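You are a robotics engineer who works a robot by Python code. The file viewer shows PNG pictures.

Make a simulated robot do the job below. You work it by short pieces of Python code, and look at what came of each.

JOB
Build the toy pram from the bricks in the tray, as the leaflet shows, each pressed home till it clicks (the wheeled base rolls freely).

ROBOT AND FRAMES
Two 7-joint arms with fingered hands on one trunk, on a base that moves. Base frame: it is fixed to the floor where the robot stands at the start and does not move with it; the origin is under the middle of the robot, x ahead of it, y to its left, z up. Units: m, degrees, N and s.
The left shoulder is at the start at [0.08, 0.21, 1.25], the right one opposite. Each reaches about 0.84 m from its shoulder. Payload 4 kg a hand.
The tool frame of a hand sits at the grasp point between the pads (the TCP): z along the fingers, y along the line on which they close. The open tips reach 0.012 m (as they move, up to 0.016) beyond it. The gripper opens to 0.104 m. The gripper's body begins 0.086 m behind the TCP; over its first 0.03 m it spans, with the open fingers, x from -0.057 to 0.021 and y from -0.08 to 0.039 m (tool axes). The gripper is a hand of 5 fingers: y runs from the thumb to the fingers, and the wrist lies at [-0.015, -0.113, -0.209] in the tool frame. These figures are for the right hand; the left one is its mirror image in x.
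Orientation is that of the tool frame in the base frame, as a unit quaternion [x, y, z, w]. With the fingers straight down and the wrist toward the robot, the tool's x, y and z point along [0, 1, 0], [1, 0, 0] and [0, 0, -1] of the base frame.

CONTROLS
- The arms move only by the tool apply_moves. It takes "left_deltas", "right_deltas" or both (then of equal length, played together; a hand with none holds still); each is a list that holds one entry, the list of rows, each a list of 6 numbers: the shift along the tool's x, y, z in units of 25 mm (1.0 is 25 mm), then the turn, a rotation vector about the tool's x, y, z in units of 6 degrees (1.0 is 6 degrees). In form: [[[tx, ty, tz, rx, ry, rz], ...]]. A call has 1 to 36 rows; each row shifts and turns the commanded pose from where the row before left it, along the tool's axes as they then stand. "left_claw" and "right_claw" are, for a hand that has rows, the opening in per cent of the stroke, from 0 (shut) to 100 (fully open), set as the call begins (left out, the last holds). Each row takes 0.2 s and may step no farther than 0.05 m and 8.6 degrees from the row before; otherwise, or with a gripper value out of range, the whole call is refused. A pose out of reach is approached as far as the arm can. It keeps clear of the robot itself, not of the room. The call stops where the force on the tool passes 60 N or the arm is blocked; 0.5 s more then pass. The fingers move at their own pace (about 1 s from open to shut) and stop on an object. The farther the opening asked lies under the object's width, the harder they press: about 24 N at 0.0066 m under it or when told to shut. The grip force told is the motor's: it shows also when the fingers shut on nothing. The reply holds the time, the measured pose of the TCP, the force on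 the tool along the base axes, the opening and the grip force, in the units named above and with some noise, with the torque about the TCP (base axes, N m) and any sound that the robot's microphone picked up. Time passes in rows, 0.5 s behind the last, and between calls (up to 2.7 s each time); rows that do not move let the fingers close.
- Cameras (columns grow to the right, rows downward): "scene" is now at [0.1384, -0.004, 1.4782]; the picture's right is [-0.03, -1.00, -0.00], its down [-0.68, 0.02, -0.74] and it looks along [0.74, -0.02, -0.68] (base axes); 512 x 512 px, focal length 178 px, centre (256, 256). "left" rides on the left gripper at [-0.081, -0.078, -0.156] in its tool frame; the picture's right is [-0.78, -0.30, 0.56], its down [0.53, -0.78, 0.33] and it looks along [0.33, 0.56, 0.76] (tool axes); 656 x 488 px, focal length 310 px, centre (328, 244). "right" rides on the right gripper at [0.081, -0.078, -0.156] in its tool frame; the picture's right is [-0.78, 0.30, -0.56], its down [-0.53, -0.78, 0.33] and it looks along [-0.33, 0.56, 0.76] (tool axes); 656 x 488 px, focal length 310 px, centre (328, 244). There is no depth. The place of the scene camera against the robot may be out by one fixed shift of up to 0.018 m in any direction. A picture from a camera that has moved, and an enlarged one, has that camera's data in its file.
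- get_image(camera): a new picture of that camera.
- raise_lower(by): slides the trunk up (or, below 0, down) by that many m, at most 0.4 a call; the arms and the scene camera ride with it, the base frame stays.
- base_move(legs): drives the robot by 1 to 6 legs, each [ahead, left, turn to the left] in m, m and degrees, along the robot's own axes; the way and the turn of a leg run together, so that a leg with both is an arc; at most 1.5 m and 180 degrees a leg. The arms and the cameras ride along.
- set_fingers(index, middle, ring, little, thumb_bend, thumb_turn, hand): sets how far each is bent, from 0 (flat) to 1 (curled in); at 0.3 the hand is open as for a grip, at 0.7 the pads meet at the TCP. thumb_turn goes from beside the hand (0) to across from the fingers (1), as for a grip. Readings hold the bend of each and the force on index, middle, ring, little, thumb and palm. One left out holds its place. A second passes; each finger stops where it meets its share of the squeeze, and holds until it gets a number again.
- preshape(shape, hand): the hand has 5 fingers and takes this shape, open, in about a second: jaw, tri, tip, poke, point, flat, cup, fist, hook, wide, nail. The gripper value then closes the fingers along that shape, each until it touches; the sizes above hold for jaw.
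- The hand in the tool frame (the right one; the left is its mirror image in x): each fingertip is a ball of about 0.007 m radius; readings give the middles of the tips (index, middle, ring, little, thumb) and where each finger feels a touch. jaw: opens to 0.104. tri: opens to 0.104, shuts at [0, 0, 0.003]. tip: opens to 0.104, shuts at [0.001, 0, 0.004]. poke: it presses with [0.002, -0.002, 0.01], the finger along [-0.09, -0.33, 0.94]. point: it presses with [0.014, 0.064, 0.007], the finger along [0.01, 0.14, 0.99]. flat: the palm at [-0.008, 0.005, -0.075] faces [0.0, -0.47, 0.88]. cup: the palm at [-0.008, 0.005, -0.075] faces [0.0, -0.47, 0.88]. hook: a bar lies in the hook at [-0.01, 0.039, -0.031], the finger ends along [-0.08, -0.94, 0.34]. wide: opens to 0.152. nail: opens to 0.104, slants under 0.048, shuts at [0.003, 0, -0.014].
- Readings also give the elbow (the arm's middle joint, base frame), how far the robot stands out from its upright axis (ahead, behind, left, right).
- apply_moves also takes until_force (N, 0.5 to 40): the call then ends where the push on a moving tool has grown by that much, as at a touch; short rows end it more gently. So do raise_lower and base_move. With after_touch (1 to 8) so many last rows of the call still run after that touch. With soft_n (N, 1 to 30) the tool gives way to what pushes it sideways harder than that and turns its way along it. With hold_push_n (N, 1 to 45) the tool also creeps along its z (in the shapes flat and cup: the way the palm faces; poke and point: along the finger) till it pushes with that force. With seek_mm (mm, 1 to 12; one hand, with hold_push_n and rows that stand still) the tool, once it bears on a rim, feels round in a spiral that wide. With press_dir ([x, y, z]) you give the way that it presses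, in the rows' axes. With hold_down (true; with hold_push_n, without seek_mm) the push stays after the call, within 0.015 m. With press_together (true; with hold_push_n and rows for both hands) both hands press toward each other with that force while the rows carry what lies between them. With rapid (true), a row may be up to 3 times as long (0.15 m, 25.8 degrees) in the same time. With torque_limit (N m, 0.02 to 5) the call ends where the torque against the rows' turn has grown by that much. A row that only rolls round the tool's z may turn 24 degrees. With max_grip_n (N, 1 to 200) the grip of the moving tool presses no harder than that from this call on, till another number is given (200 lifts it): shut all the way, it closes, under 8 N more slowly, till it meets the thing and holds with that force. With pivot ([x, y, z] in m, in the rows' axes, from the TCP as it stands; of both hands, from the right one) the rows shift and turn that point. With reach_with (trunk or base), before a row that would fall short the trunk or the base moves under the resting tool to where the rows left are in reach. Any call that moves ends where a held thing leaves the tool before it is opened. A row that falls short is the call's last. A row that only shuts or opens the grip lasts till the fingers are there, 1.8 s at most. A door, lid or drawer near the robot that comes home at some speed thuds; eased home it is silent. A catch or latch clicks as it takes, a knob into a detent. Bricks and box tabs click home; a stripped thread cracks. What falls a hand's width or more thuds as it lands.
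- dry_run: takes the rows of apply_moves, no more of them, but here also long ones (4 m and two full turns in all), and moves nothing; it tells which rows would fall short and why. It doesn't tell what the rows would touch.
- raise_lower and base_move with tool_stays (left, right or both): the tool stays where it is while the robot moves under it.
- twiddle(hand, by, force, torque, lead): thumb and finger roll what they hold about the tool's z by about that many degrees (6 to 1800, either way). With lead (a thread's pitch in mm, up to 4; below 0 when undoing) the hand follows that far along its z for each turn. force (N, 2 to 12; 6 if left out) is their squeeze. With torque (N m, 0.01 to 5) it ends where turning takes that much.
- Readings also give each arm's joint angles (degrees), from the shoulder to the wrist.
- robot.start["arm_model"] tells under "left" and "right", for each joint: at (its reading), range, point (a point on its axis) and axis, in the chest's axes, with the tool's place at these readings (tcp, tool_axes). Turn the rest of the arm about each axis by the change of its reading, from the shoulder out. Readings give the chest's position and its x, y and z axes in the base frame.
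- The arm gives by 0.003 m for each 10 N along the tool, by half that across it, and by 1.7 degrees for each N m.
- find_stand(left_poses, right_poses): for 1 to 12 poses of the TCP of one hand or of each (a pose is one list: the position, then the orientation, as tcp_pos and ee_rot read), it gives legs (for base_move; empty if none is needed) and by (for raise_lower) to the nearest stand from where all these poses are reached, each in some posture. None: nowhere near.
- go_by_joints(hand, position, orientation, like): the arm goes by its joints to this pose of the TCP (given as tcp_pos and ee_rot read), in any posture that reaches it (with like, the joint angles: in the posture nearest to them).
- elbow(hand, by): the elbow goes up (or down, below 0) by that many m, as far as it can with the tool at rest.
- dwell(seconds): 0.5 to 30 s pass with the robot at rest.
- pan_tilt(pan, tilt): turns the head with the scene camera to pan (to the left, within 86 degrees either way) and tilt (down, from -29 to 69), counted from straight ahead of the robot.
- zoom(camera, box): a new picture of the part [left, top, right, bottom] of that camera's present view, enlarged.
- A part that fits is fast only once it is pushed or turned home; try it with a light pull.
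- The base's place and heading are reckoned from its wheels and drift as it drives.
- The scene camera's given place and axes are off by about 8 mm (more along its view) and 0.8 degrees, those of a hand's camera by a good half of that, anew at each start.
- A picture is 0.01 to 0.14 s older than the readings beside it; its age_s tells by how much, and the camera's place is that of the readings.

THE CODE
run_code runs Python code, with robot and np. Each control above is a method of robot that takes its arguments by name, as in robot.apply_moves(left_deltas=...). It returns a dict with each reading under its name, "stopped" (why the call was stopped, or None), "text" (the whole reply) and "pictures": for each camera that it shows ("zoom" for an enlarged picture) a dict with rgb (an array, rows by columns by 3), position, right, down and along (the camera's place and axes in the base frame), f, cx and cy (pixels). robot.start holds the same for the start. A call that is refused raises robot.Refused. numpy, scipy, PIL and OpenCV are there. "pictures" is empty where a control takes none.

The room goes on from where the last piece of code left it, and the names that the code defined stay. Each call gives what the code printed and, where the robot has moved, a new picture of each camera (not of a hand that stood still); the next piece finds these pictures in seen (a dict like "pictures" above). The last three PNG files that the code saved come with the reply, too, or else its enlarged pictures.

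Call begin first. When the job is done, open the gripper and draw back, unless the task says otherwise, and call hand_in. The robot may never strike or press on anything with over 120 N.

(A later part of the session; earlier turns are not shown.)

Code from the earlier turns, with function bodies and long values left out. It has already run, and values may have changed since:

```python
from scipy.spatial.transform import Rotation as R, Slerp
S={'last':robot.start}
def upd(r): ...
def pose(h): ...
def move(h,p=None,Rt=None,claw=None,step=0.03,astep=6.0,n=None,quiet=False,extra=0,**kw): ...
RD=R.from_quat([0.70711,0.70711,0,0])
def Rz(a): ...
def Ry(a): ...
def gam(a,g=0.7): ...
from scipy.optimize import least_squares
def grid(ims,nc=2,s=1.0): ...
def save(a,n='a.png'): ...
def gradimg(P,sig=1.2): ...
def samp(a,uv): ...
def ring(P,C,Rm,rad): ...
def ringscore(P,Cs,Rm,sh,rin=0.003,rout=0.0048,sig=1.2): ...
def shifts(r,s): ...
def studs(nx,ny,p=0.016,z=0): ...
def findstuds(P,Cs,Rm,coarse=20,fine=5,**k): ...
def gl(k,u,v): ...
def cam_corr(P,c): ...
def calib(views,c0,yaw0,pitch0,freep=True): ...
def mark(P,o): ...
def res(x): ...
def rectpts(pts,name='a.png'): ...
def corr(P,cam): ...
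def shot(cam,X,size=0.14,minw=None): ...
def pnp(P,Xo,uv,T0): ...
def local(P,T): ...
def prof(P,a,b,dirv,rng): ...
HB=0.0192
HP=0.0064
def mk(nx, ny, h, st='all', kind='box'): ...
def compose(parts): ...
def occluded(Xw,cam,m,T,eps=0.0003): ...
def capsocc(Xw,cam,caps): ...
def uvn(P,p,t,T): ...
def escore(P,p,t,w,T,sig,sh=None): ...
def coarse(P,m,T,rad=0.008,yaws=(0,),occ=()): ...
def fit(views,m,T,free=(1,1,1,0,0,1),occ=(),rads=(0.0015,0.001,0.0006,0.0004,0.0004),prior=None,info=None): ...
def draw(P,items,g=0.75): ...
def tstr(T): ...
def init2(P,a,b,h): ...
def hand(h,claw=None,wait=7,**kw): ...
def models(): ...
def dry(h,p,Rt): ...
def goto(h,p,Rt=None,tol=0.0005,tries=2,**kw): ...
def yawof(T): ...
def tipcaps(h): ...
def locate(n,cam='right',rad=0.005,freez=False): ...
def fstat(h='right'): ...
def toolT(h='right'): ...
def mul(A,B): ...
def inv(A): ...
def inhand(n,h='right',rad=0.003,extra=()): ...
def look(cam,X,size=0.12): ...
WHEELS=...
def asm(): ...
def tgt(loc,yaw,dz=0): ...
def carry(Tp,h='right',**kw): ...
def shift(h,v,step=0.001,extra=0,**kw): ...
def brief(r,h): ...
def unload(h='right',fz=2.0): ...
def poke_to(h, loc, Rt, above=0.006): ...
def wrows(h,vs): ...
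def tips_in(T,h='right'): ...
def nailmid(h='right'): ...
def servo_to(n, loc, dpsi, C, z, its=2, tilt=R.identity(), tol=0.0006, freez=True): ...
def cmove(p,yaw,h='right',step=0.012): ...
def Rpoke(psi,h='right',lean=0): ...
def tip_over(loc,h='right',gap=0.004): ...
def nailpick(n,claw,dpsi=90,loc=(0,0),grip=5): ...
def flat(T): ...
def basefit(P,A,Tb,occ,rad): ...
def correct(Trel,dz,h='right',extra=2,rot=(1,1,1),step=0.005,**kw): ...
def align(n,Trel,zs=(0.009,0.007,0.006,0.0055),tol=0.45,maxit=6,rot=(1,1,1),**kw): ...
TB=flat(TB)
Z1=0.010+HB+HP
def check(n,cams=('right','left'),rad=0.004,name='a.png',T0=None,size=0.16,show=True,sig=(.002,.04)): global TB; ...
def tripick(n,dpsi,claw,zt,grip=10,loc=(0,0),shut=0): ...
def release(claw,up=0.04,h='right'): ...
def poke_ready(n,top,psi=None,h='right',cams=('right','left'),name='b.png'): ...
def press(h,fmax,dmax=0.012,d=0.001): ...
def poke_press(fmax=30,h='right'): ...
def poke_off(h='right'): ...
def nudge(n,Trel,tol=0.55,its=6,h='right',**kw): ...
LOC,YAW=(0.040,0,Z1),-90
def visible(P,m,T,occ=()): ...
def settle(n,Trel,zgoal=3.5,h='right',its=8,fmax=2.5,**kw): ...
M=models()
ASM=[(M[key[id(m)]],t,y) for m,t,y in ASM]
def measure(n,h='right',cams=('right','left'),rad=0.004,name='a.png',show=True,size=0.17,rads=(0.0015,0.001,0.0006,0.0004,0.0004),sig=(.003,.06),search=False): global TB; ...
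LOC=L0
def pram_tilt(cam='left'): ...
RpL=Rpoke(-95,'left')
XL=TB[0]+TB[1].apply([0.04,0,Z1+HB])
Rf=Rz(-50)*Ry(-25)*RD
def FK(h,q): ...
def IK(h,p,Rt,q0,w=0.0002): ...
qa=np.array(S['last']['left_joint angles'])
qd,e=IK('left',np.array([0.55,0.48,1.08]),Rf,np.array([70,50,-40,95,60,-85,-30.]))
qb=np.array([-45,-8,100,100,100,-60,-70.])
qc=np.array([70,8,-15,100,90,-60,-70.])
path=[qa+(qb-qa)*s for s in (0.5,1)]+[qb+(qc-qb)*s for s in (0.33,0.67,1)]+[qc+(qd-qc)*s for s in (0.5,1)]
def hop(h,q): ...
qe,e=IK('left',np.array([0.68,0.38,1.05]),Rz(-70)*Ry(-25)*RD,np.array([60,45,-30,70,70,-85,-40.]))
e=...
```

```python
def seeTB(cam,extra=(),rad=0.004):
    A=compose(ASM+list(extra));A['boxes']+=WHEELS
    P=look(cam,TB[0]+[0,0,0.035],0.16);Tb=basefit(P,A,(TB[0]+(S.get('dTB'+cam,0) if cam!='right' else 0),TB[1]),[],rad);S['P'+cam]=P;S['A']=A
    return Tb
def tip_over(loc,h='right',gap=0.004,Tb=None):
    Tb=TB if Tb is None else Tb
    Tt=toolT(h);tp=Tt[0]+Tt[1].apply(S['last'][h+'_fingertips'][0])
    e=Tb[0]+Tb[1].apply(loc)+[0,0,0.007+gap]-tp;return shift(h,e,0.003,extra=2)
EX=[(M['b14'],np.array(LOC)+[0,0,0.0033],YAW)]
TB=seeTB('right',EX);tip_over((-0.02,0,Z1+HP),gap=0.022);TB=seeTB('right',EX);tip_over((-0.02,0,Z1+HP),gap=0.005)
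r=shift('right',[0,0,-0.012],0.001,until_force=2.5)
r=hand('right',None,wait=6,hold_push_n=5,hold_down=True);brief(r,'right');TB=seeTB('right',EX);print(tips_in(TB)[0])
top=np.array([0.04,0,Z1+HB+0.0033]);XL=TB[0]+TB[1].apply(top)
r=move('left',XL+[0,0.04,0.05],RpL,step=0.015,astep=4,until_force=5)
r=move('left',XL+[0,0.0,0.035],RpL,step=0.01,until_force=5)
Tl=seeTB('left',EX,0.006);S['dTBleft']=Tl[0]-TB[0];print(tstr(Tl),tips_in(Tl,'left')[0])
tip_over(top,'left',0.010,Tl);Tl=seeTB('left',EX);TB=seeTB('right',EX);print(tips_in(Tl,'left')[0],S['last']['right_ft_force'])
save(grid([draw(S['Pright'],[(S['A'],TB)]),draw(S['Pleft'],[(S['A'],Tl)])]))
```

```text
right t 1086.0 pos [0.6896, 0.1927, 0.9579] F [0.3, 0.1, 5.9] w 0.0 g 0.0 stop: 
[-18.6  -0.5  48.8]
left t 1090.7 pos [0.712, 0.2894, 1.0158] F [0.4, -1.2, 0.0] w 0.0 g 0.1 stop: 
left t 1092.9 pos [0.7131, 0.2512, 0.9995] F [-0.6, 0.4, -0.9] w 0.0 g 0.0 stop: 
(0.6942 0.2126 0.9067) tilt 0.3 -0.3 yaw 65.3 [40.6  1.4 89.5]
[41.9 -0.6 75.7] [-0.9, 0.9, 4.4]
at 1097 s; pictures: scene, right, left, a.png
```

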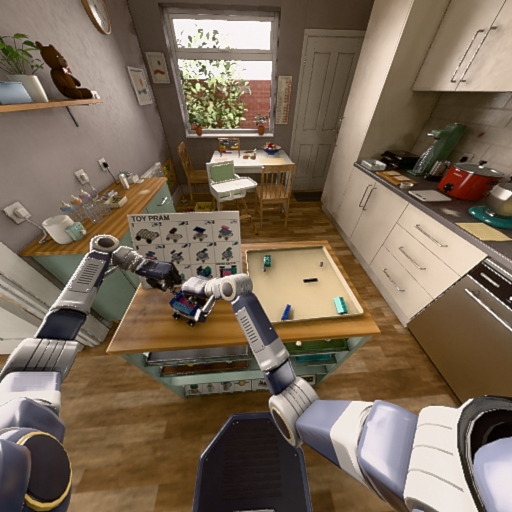

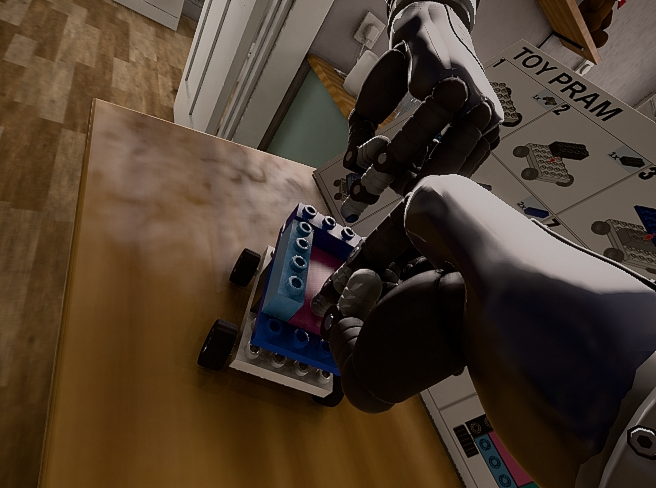

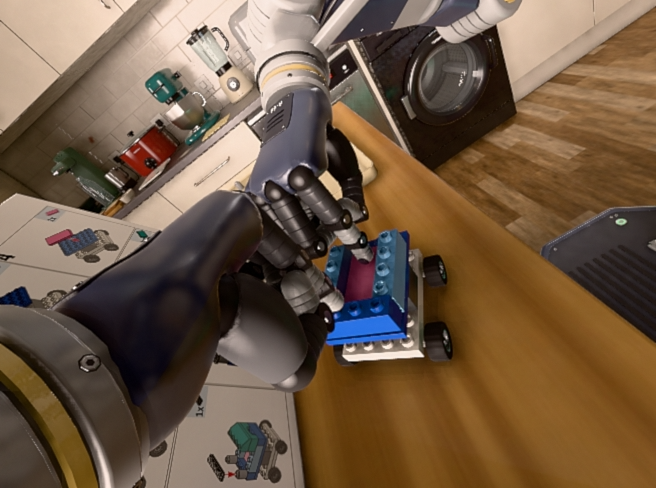

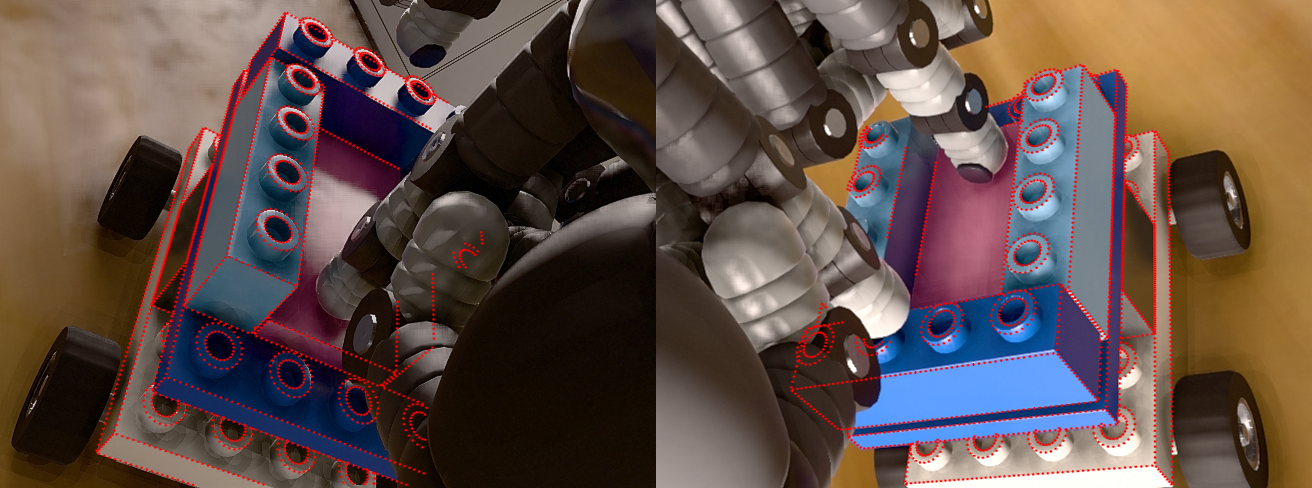

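```python
tip_over(top+[-0.0005,0,0],'left',0.004,Tl);Tl=seeTB('left',EX,0.002);print(tips_in(Tl,'left')[0])
r=shift('left',[0,0,-0.010],0.001,until_force=2.5);print(tips_in(Tl,'left')[0],r['right_ft_force'])
r=press('left',20,dmax=0.02,d=0.0015);print(r['right_ft_force'],tips_in(Tl,'left')[0])
poke_off('left')
Trel=check('db2',rad=0.004,T0=(np.array(LOC)+[0,0,0.0],Rz(YAW)))
```

```text
[37.8  0.6 69.2]
[37.8 -2.6 64.8] [0.2, 0.8, 5.2]
press 974.5:4 972.4:7 971.4:7 971.1:8 969.8:8 969.6:11 968.8:11 968.5:16 968.1:17 F [-2.6, 0.4, 16.9] ['heard: click'] 
[2.0, -0.4, 6.0] [37.3 -3.  58.8]
right (0.6977 0.2188 0.9074) tilt -0.2 -0.3 yaw 65.4 (1237, 0.055); left (0.6969 0.2187 0.9061) tilt 0.1 0.0 yaw 65.2 (1262, 0.133); 
OFF mm [0.44 0.13 0.32] deg [ 0.1 -2.7  0.2] (544, 0.111)
at 1115 s; pictures: scene, left, a.png
```

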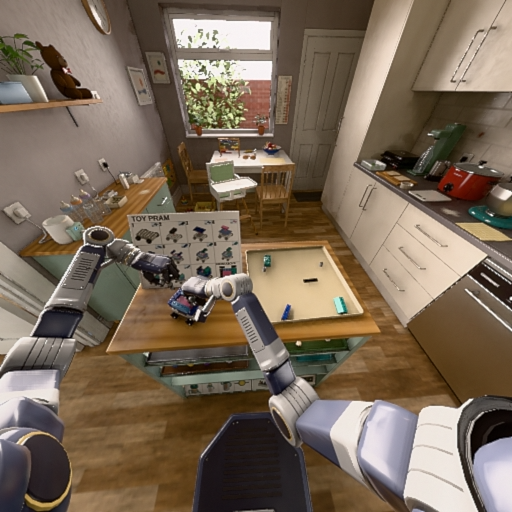

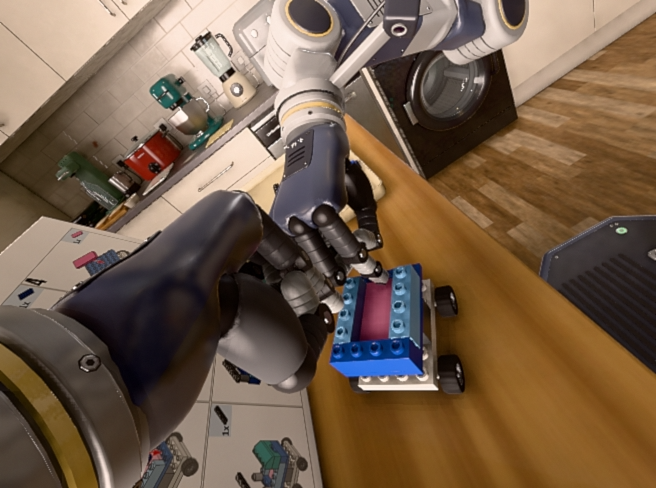

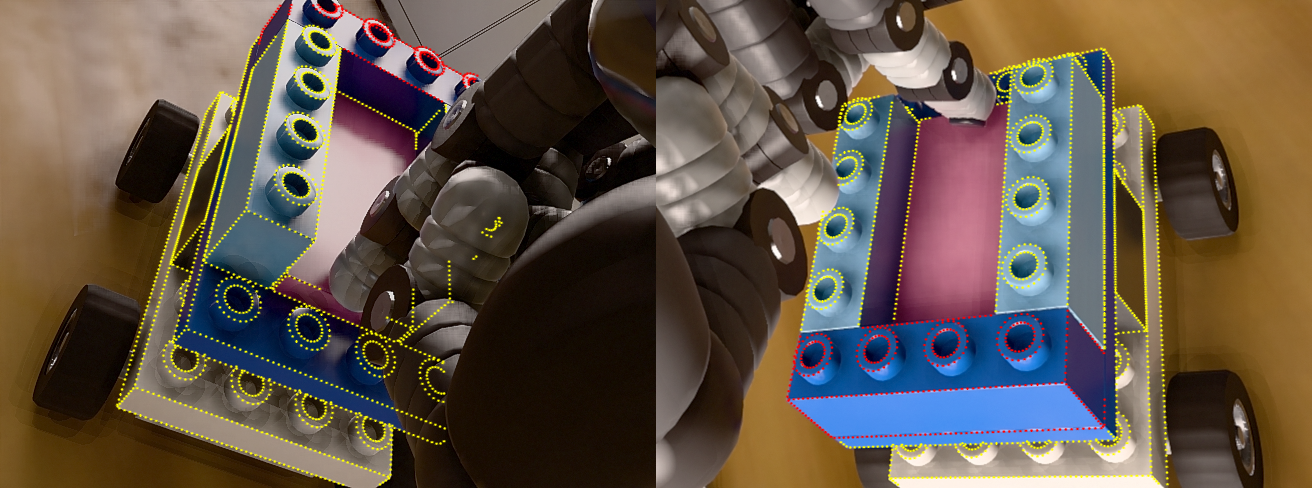

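```python
shift('right',[0,0,0.008],0.002);shift('right',[0,0,0.05],0.01,extra=1)
move('left',[0.68,0.36,1.02],Rz(-60)*Ry(-30)*RD,quiet=True)
LOBS=(np.array([0.635,0.35,0.965]),Rz(-33)*Ry(-43)*RD);move('left',*LOBS);print(S['last']['left_joint angles'])
S['dTBleft']=np.zeros(3)
Trel=check('db2',rad=0.006,T0=(np.array(LOC)+[0,0,0.0],Rz(YAW)),show=False)
X=TB[0]+TB[1].apply([0.036,0.032,Z1+0.008]);side=gam(shot('left',X,0.06,minw=60)['rgb'],.6)
ASM.append((M['b14'],LOC,YAW))
move('right',[0.68,0.0,1.03],Rz(60)*RD,quiet=True)
upd(robot.preshape(shape='tip',hand='right'))
P,m,T=tripick('db1',90,25,0.0175,shut=5,grip=7)
save(grid([side,draw(P,[(m,T)])]))
```

```text
left t 1121.2 pos [0.6358, 0.3496, 0.9655] F [-0.2, 0.4, -0.1] w 0.0 g 0.1 stop: 
[92.6, 11.5, -37.5, 94.5, 86.5, -89.3, -76.4]
right (0.6967 0.2158 0.9066) tilt -0.1 -0.2 yaw 65.4 (1413, 0.047); left (0.6950 0.2166 0.9060) tilt 0.4 0.1 yaw 64.9 (788, 0.111); 
OFF mm [-0.23  0.18  0.47] deg [ 0.2 -1.2  0.7] (347, 0.127)
every row is in reach
db1 (0.6700 -0.1424 0.8890) tilt 0.0 0.0 yaw -28.4 (284, 0.106)
db1 (0.6700 -0.1424 0.8890) tilt 0.0 0.0 yaw -28.4 (285, 0.106)
  err [  1.3  -0.7 -14.7]
db1 (0.6681 -0.1416 0.8884) tilt 0.0 0.0 yaw -28.4 (324, 0.11)
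  err [0.9 0.8 0.5]
db1 (0.6681 -0.1416 0.8885) tilt 0.0 0.0 yaw -28.4 (326, 0.108)
  err [ 0.9  0.8 -3.4]
db1 (0.6699 -0.1426 0.8887) tilt 0.0 0.0 yaw -28.5 (309, 0.109)
  err [ 0.9  0.1 -0.7]
right t 1131.5 pos [0.67, -0.1406, 0.9091] F [0.3, 0.4, 0.4] w 0.0266 g 0.1 stop: 
db1 (0.6700 -0.1409 0.8882) tilt 0.0 0.0 yaw -28.5 (281, 0.108)
tool in part [-0.2  0.3 21.1]
  fingers [4.0, 0.1, 0.0, 0.0, 3.9, 0.1] w 0.0139 g 4.4 tips [[1.1, 12.1, 3.9], [-7.8, -3.3, -57.5], [-0.4, -13.7, 2.0]]
  fingers [5.9, 0.0, 0.1, 0.0, 5.9, 0.0] w 0.0129 g 7.0 tips [[1.1, 12.1, 3.9], [-8.0, -2.8, -58.9], [1.3, -14.3, 3.1]]
db1 (0.6684 -0.1414 0.8880) tilt 0.0 0.0 yaw -27.4 (234, 0.11)
[[ -0.1  12.8  14.1]
 [  8.6  -2.3  76.9]
 [ -0.8 -13.6  14.9]]
right t 1137.7 pos [0.6693, -0.1419, 0.9185] F [0.2, 0.3, 0.8] w 0.0129 g 7.2 stop: 
held (0.6690 -0.1420 0.8986) tilt -0.2 -1.6 yaw -29.2 (252, 0.108) in tool [ 0.4 -0.6 18.3]
at 1138 s; pictures: scene, right, left, a.png
```

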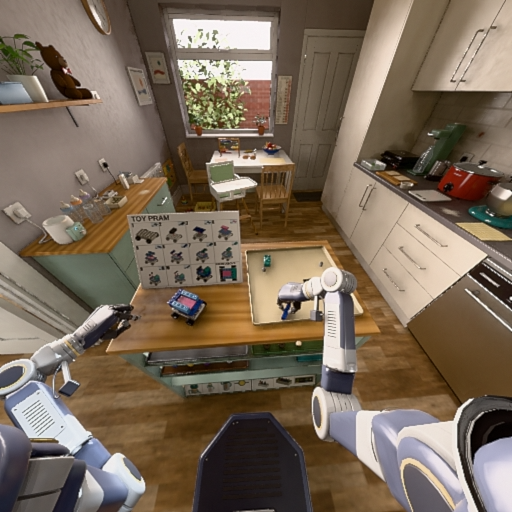

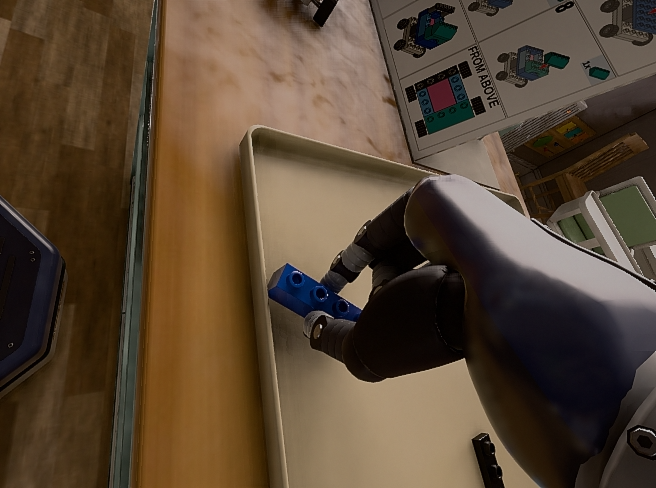

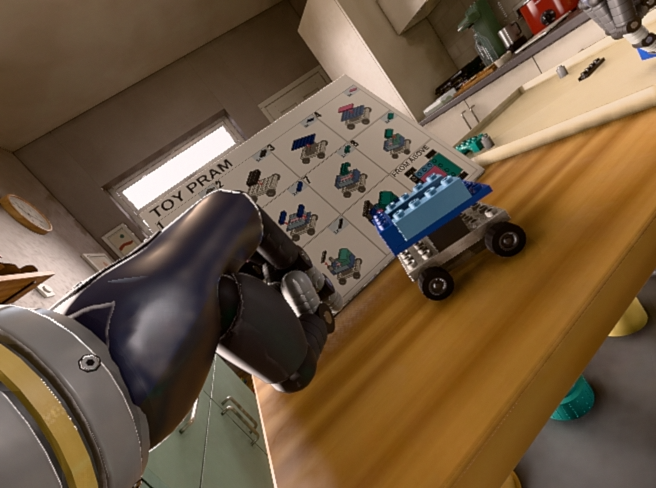

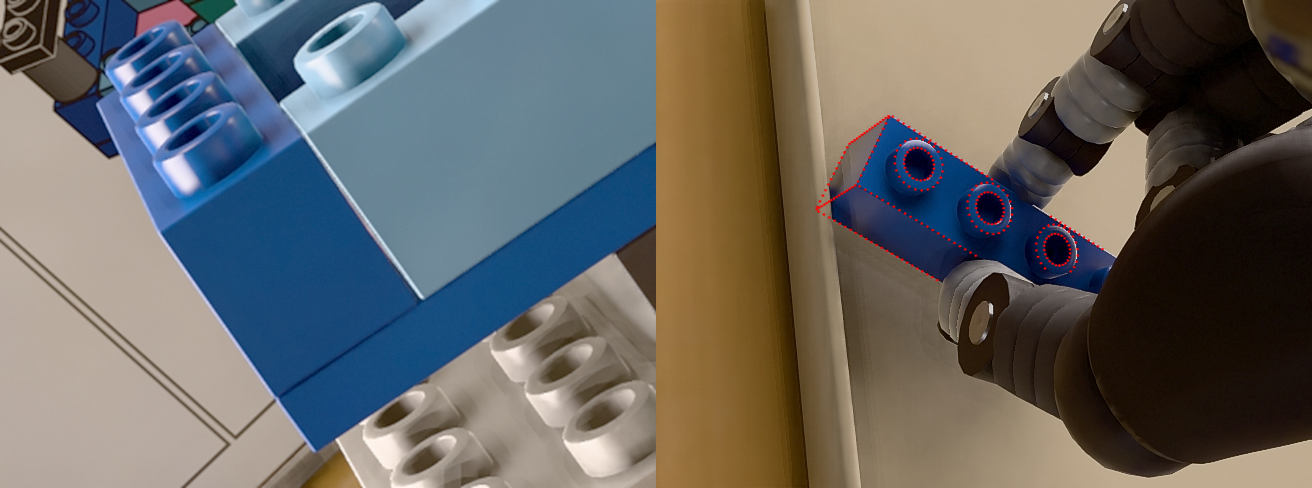

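```python
LOC,YAW=(-0.040,0,Z1),-90;L0=LOC
cmove([T[0][0]+0.01,T[0][1],0.91],-28,step=0.004)
cmove([T[0][0]+0.012,T[0][1],0.95],-28,step=0.008)
cmove([0.68,0.08,0.975],-24,step=0.02)
LOC=(L0[0]-0.004,0,Z1)
Tg=tgt(LOC,YAW,0.035);cmove(Tg[0],yawof(Tg),step=0.015);fstat()
P,m,T=inhand('db1',rad=0.002)
carry(tgt(LOC,YAW,0.028),step=0.005)
Trel=measure('db1',rad=0.005,search=True,show=False)
LOC=(L0[0]-0.0025,0,Z1)
for z,kw in ((0.023,{}),(0.012,dict(step=0.003)),(0.009,{})):
    correct(Trel,z,**kw);Trel=measure('db1',rad=0.002,show=False)
LOC=L0
Trel=align('db1',Trel,zs=(0.007,0.006,0.0055),maxit=3,tol=0.6)
Trel=nudge('db1',Trel,tol=0.45,its=4)
Trel=measure('db1',rad=0.002)
```

```text
fingers [6.1, 0.0, 0.0, 0.0, 6.0, 0.0] w 0.0134 g 7.2 tips [[1.1, 12.1, 3.9], [-8.0, -2.8, -58.9], [-1.0, -13.8, 2.9]]
held (0.6760 0.1754 0.9776) tilt -0.8 0.7 yaw -20.5 (259, 0.109) in tool [-0.4 -0.9 18.1]
OFF [ 0.4   0.31 26.91] deg [-0.  -1.3 -1.4] (one cam [ 0.5  0.1 26.7] ) in tool [ 0.3 -0.8 18. ] [-179.6    0.2  178.9]
OFF [ 0.83 -0.4  22.74] deg [ 0.3 -0.5 -0.4] (one cam [ 1.  -0.7 22.5] ) in tool [ 0.3 -0.8 18. ] [-179.7    0.2  178.9]
OFF [-0.32 -0.56 12.15] deg [-0.1  0.   0. ] (one cam [-0.1 -0.7 11.7] ) in tool [ 0.3 -0.8 18. ] [-179.8    0.4  178.9]
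OFF [ 0.77 -0.32  9.67] deg [-0.5  0.1  0.1] (one cam [ 1.  -0.4  9. ] ) in tool [ 0.2 -0.8 17.8] [-179.9    0.8  178.9]
OFF [-0.76 -0.76  5.93] deg [0.  0.1 0. ] (one cam [-0.6 -0.8  5.5] ) in tool [ 0.1 -0.8 17.9] [-179.8    0.8  178.9]
OFF [ 0.18 -0.33  6.37] deg [ 0.1  0.  -0.2] (one cam [ 0.4 -0.5  5.8] ) in tool [ 0.2 -0.9 17.8] [-179.7    0.7  179.2]
right (0.6956 0.2163 0.9066) tilt 0.2 -0.1 yaw 65.3 (1171, 0.056); left (0.6969 0.2150 0.9072) tilt 0.1 -0.2 yaw 65.7 (806, 0.121); 
OFF [ 0.19 -0.37  6.36] deg [ 0.   0.  -0.2] (one cam [ 0.5 -0.5  5.8] ) in tool [ 0.2 -0.9 17.9] [-179.7    0.7  179.2]
at 1152 s; pictures: scene, right, a.png
```

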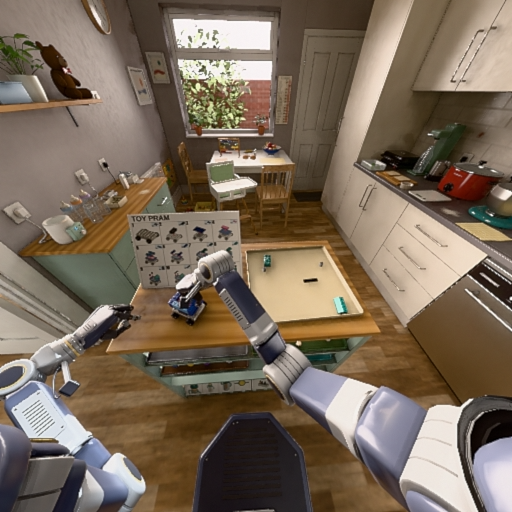

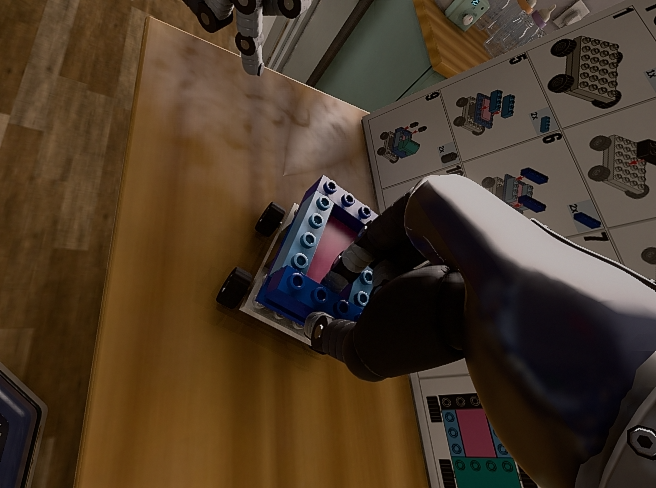

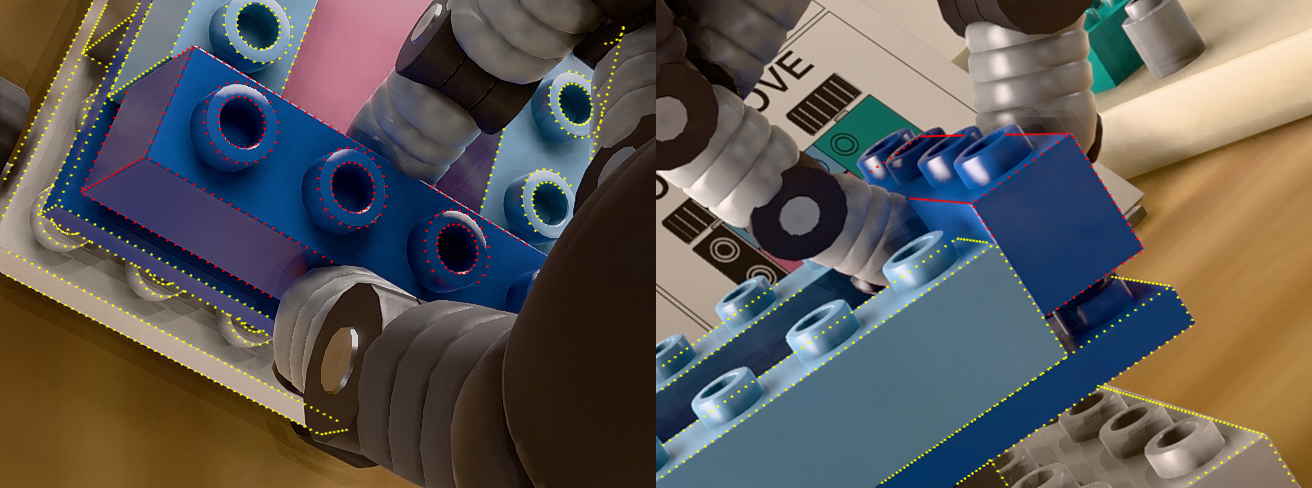

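```python
Trel=settle('db1',Trel,its=10)
if Trel[0][2]-LOC[2]<0.0037:
    r=press('right',3.8,dmax=0.004,d=0.001)
    Trel=measure('db1',rad=0.002,show=False)
    release(22,0.05)
    Trel=check('db1',rad=0.005,T0=(np.array(LOC)+[0,0,0.003],Rz(YAW)))
else: Trel=measure('db1',rad=0.002)
```

```text
OFF [ 0.27 -0.46  6.24] deg [ 0.2 -0.1 -0.1] (one cam [ 0.4 -0.6  5.8] ) in tool [ 0.1 -0.7 18. ] [-179.7    0.6  179.1]
   F [0.1, -0.3, 0.6] base tilt [ 0.1 -0.1]
OFF [-0.15  0.51  5.62] deg [ 0.1 -0.  -0.1] (one cam [0.1 0.4 5.1] ) in tool [ 0.2 -0.9 17.9] [-179.7    0.7  179.1]
   F [0.5, -0.4, 0.4] base tilt [ 0.2 -0. ]
OFF [-0.94  0.1   4.75] deg [ 0.2 -0.1 -0.1] (one cam [-0.9  0.1  4.6] ) in tool [ 0.2 -0.7 18. ] [-179.7    0.6  179. ]
   F [0.2, 0.3, -0.8] base tilt [ 0.1 -0.2]
OFF [0.09 0.12 3.77] deg [-0.4 -0.4  0.2] (one cam [-0.1  0.4  4.1] ) in tool [ 0.  -0.6 18.2] [-179.3    1.2  178.9]
   F [0.2, 0.3, -0.1] base tilt [ 0.1 -0. ]
OFF [-0.09  0.05  3.74] deg [-0.4 -0.4 -0.1] (one cam [ 0.1 -0.1  3.5] ) in tool [ 0.  -0.8 17.8] [-179.3    1.2  179.2]
   F [-0.8, -0.4, 0.8] base tilt [ 0.1 -0. ]
OFF [-0.1   0.07  3.68] deg [-0.4 -0.5 -0.1] (one cam [ 0.1 -0.   3.4] ) in tool [ 0.  -0.8 17.6] [-179.3    1.2  179.2]
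   F [0.4, -0.2, 2.1] base tilt [ 0.2 -0.1]
OFF [-0.09  0.05  3.51] deg [-0.3 -0.5 -0.1] (one cam [ 0.1 -0.1  3.2] ) in tool [ 0.1 -0.8 17.4] [-179.3    1.1  179.2]
   F [0.1, -0.6, 2.8] base tilt [ 0.1 -0.1]
press 963.2:4 963.0:6 F [-0.5, -0.3, 5.8] [] 
OFF [-0.15  0.06  3.44] deg [-0.2 -0.8 -0.1] (one cam [ 0.1 -0.1  2.9] ) in tool [ 0.2 -0.8 17.1] [-179.     1.   179.2]
right t 1161.1 pos [0.6803, 0.1801, 0.9636] F [-0.3, -0.4, 0.4] w 0.0124 g 6.8 stop: 
right (0.6959 0.2162 0.9056) tilt 0.1 -0.1 yaw 65.1 (1414, 0.128); left (0.6973 0.2143 0.9070) tilt -0.0 -0.1 yaw 64.9 (887, 0.088); 
OFF mm [ 0.04 -0.02  3.23] deg [ 0.  -0.9  0.1] (428, 0.087)
at 1166 s; pictures: scene, right, a.png
```

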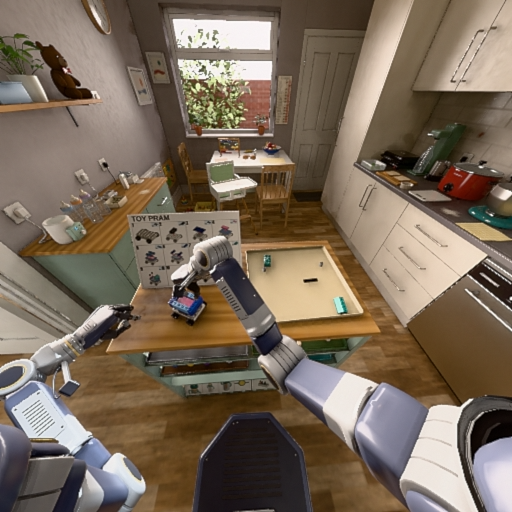

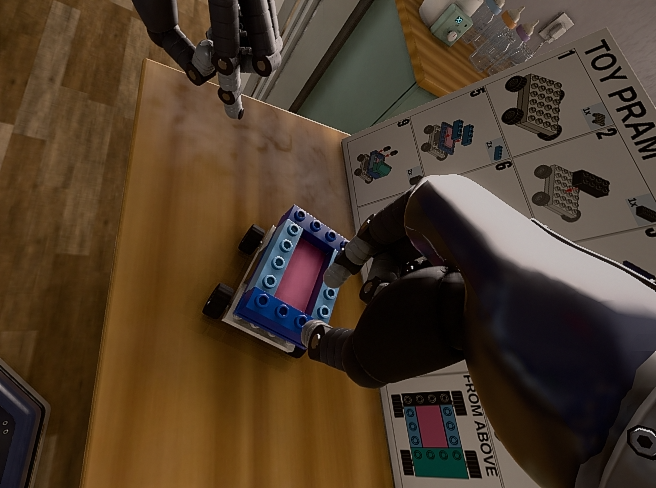

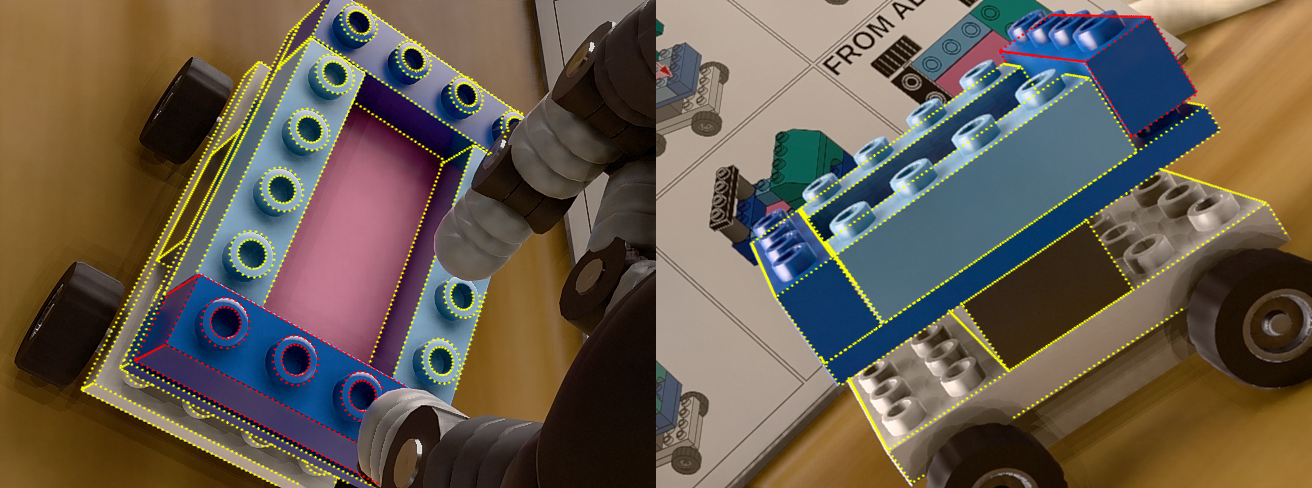

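```python
def left_hold(loc,EX,f=5):
    X=TB[0]+TB[1].apply(loc)
    move('left',[0.67,0.35,1.02],Rz(-65)*Ry(-30)*RD,quiet=True)
    r=move('left',X+[0,0.03,0.055],RpL,step=0.015,astep=4,quiet=True,until_force=5)
    r=move('left',X+[0,0.0,0.035],RpL,step=0.01,quiet=True,until_force=5)
    Tl=seeTB('left',EX,0.006);S['dTBleft']=Tl[0]-TB[0]
    for g in (0.012,0.006):
        tip_over(loc,'left',g,Tl);Tl=seeTB('left',EX,0.002)
    print('left tip',tips_in(Tl,'left')[0])
    r=shift('left',[0,0,-0.014],0.001,until_force=2.5)
    r=hand('left',None,wait=6,hold_push_n=f,hold_down=True);brief(r,'left')
    Tl=seeTB('left',EX,0.003);print('left tip',tips_in(Tl,'left')[0]);return Tl
upd(robot.preshape(shape='poke',hand='right'));hand('right',None,wait=8,max_grip_n=12)
top=np.array([-0.04,0,Z1+HB+0.0033]);RpR=Rpoke(55)
goto('right',TB[0]+TB[1].apply(top+[-0.02,0,0.05]),RpR)
EX=[(M['b14'],np.array(LOC)+[0,0,0.0033],YAW)]
Tl=left_hold((0.016,0.024,Z1+HB),EX)
TB=seeTB('right',EX)
for g in (0.02,0.010,0.005):
    tip_over(top,'right',g);TB=seeTB('right',EX,0.002)
print(tips_in(TB)[0])
save(grid([draw(S['Pright'],[(S['A'],TB)]),draw(S['Pleft'],[(S['A'],Tl)])]))
```

```text
left tip [16.8 24.  68.7]
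left t 1185.2 pos [0.6834, 0.2394, 0.974] F [0.5, -0.5, 4.3] w 0.0 g 0.1 stop: 
left tip [15.8 21.4 66.5]
[-42.6   0.6  69.9]
at 1192 s; pictures: scene, right, left, a.png
```

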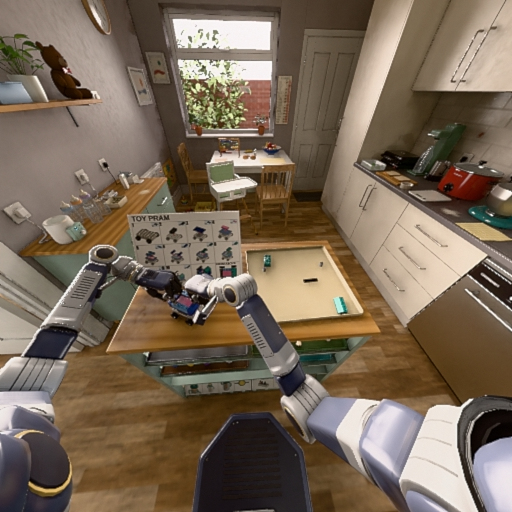

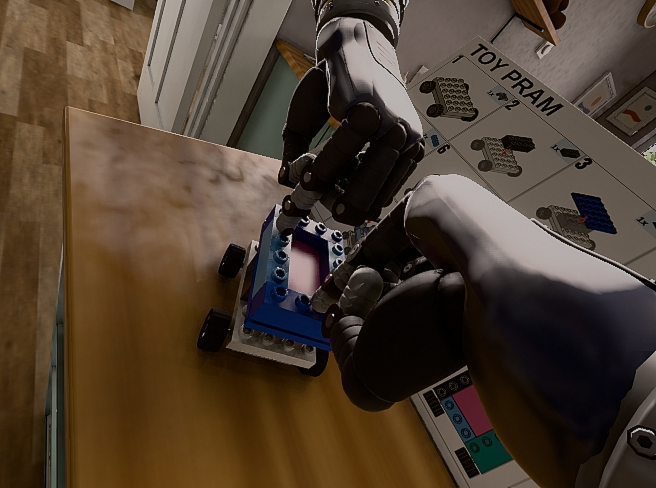

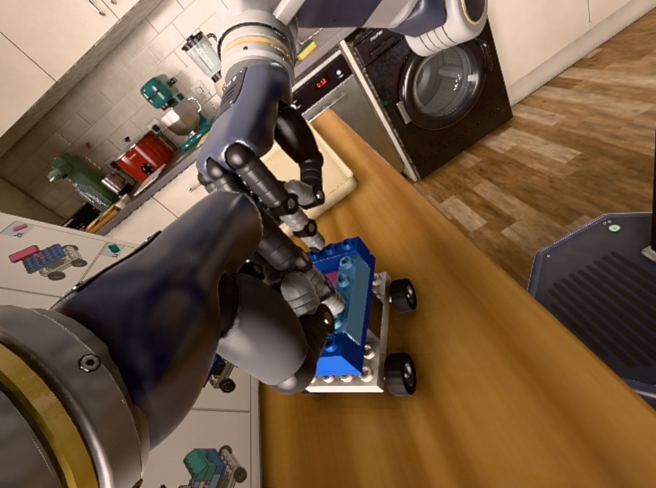

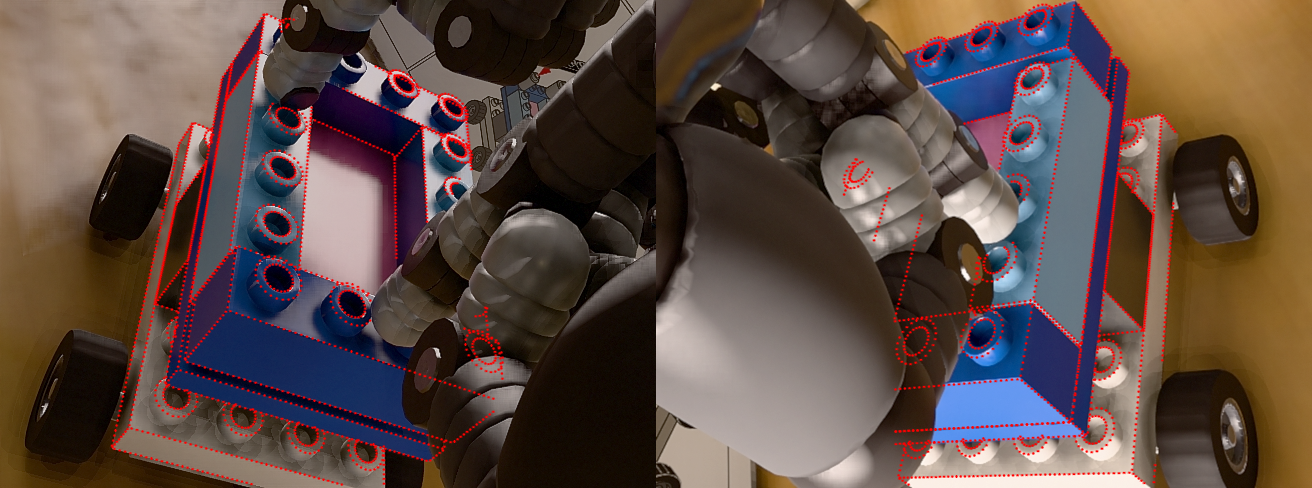

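```python
shift('right',TB[1].apply([0.0018,-0.0003,-0.001]),0.001,extra=3);TB=seeTB('right',EX,0.002);print(tips_in(TB)[0])
r=poke_press(20);print(r['left_ft_force'])
poke_off('right')
Trel=check('db1',rad=0.004,T0=(np.array(LOC)+[0,0,0.0],Rz(YAW)))
```

```text
[-38.4   0.6  68. ]
touch [-36.   -1.2  63.4]
press 972.1:2 969.7:0 968.7:0 965.5:1 965.4:-1 962.9:-1 962.4:-0 961.2:0 959.7:0 957.8:0 957.1:-0 954.9:1 953.7:3 954.5:2 954.1:5 953.6:7 952.0:9 952.3:8 952.5:12 952.4:13 952.0:16 951.0:16 F [-0.4, -1.0, 16.5] ['heard: pop'] 
tip [-36.3  -2.3  42.2] [0.0017, 0.001, 0.0026]
[-0.4, 0.7, 6.8]
right (0.7015 0.2199 0.9067) tilt -0.3 -0.4 yaw 65.6 (1107, 0.101); left (0.7012 0.2190 0.9057) tilt 0.1 -0.3 yaw 65.5 (813, 0.132); 
OFF mm [ 0.41 -0.   -0.43] deg [-0.1  0.9 -0.1] (53, 0.125)
at 1223 s; pictures: scene, right, left, a.png
```

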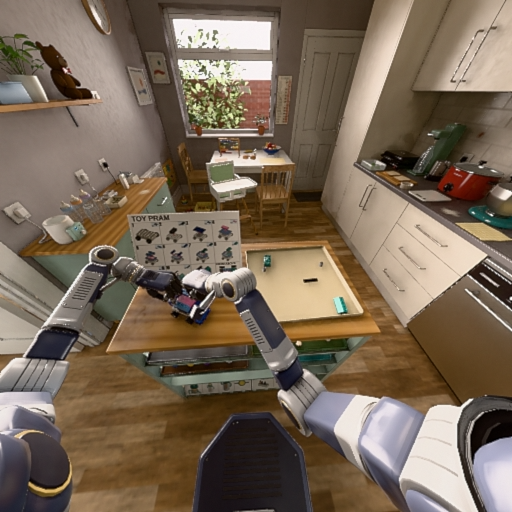

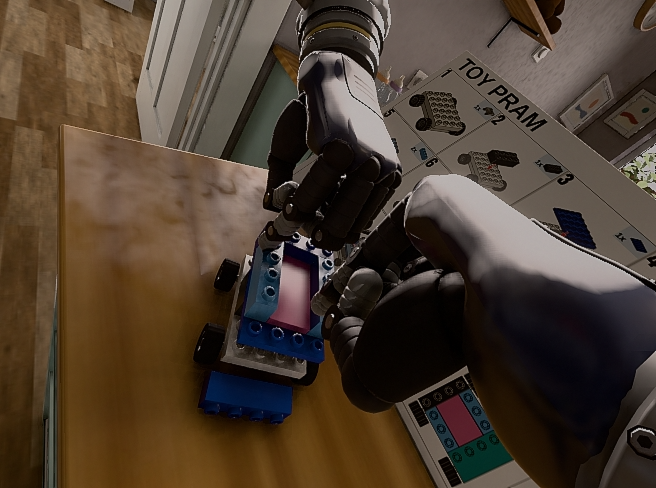

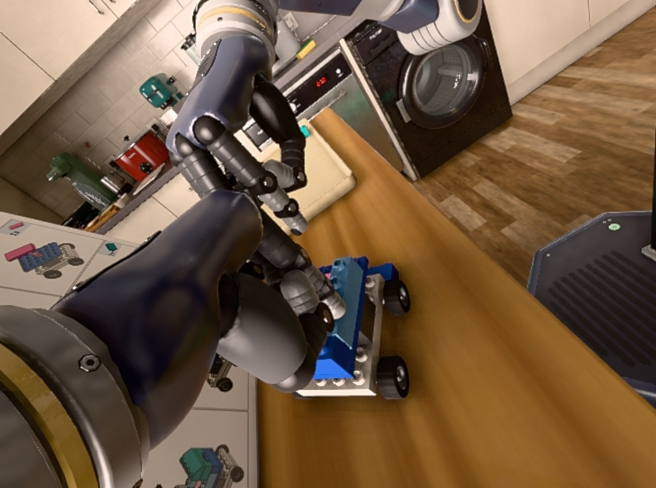

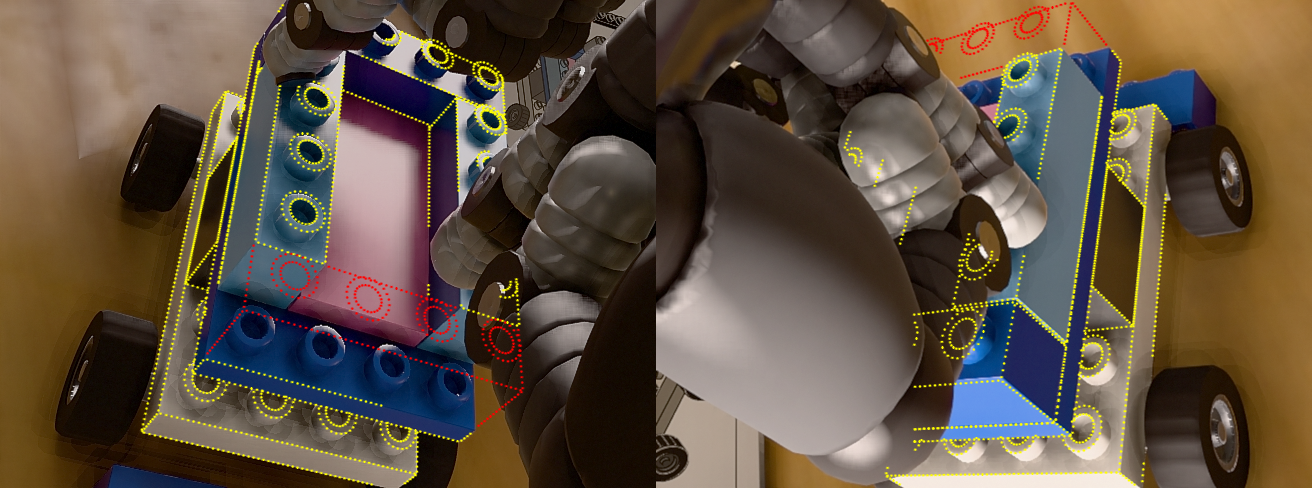

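```python
shift('left',[0,0,0.008],0.001);shift('left',[0,0,0.04],0.008,extra=1)
shift('right',[0,-0.03,0.03],0.01)
move('left',[0.68,0.36,1.02],Rz(-60)*Ry(-30)*RD,quiet=True)
LLOW=(np.array([0.64,0.35,0.945]),Rz(-28)*Ry(-52)*RD);print(dry('left',*LLOW));move('left',*LLOW);print(S['last']['left_joint angles'])
upd(robot.dwell(seconds=1))
a=gam(shot('left',TB[0]+[0,0,0.025],0.14)['rgb'],.65);b=gam(shot('left',TB[0]+[0,0,0.022],0.07,minw=60)['rgb'],.55)
save(grid([a,b]))
```

```text
every row is in reach
left t 1231.5 pos [0.6378, 0.3481, 0.945] F [0.6, 0.2, 0.7] w 0.0 g 0.0 stop: 
[95.7, 4.1, -36.2, 89.1, 91.5, -87.3, -87.7]
at 1233 s; pictures: scene, right, left, a.png
```

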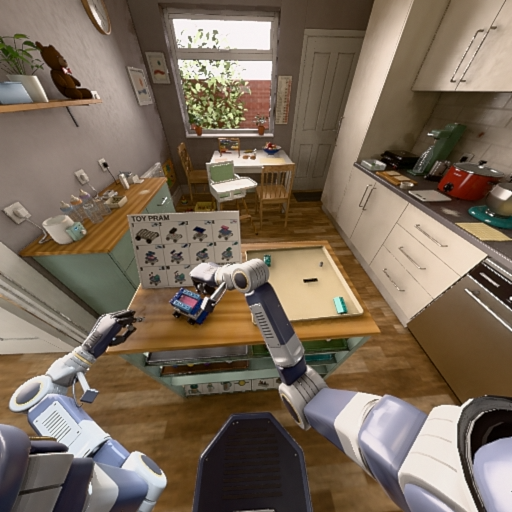

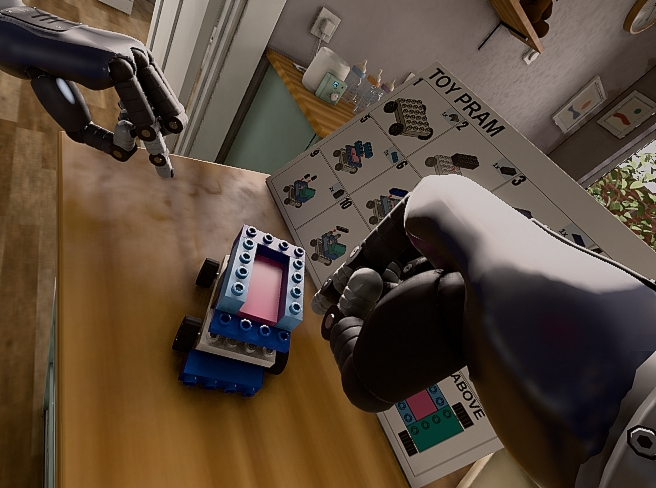

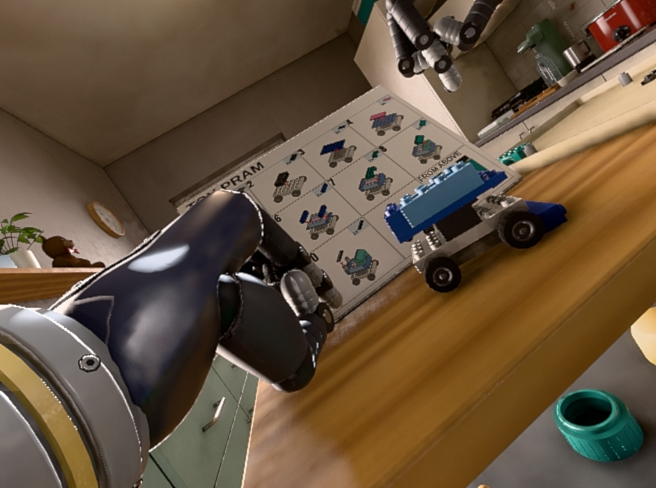

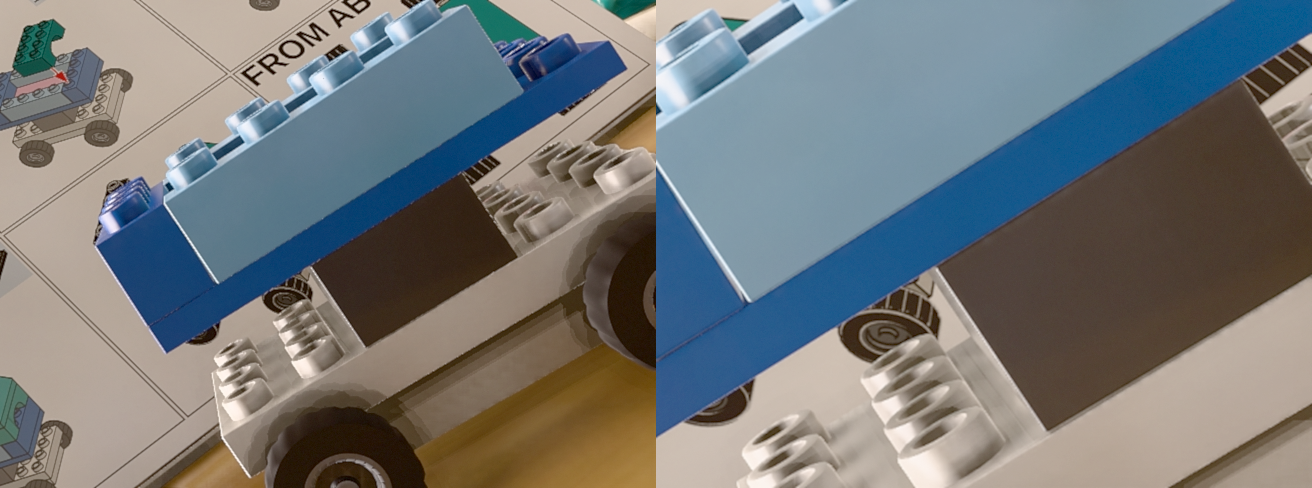

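```python
def press(h,fmax,dmax=0.012,d=0.001,zdrop=0.0075):
    tot=0;o=[];z0=S['last'][h+'_tcp_pos'][2];fm=0;why=''
    while tot<dmax:
        r=shift(h,[0,0,-d],d/2,extra=1);tot+=d
        snd=[l for l in r['text'].split('\n') if any(w in l.lower() for w in ['sound','heard','click','thud','micro'])]
        F=r[h+'_ft_force'];z=r[h+'_tcp_pos'][2];o.append('%.1f:%.0f'%(z*1000,F[2]));fm=max(fm,F[2])
        if z0-z>zdrop:why='too deep'
        if F[2]<fm-5:why='force fell'
        if why or snd or r['stopped'] or F[2]>fmax or np.hypot(F[0],F[1])>8:break
    print('press',' '.join(o),'F',F,snd,why,r['stopped'] or '');S['click']=any('click' in s for s in snd)
    return r
LOBS2=(np.array([0.625,0.38,0.945]),Rz(-28)*Ry(-50)*RD);move('left',*LOBS2,quiet=True)
TB=seeTB('right',rad=0.006)
Rp=Rpoke(yawof(TB)-90);goto('right',TB[0]+[0,0,0.10],Rp)
TB=seeTB('right',rad=0.005);top=(0.002,0,Z1+HP)
for g in (0.025,0.012,0.005):
    tip_over(top,'right',g);TB=seeTB('right',rad=0.002)
print(tips_in(TB)[0])
r=poke_press(32)
if S['click']: r=press('right',30,dmax=0.015,d=0.002)
poke_off()
TB=seeTB('right',rad=0.005)
a=gam(shot('left',TB[0]+[0,0,0.025],0.14)['rgb'],.65);b=gam(shot('left',TB[0]+[0,0,0.022],0.07,minw=60)['rgb'],.55)
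save(grid([a,b]))
```

```text
[ 2.6 -1.1 53.8]
touch [ 3.8 -4.4 47.5]
press 958.0:4 957.2:3 957.6:5 957.3:8 F [1.8, -0.8, 7.9] ['heard: click']  
tip [-0.1 -5.6 45. ] [0.0017, -0.0001, 0.0035]
press 957.6:9 956.0:12 956.3:14 955.8:17 955.7:20 955.9:23 955.9:24 955.9:26 F [-4.2, 1.9, 26.5] []
at 1260 s; pictures: scene, right, left, a.png
```

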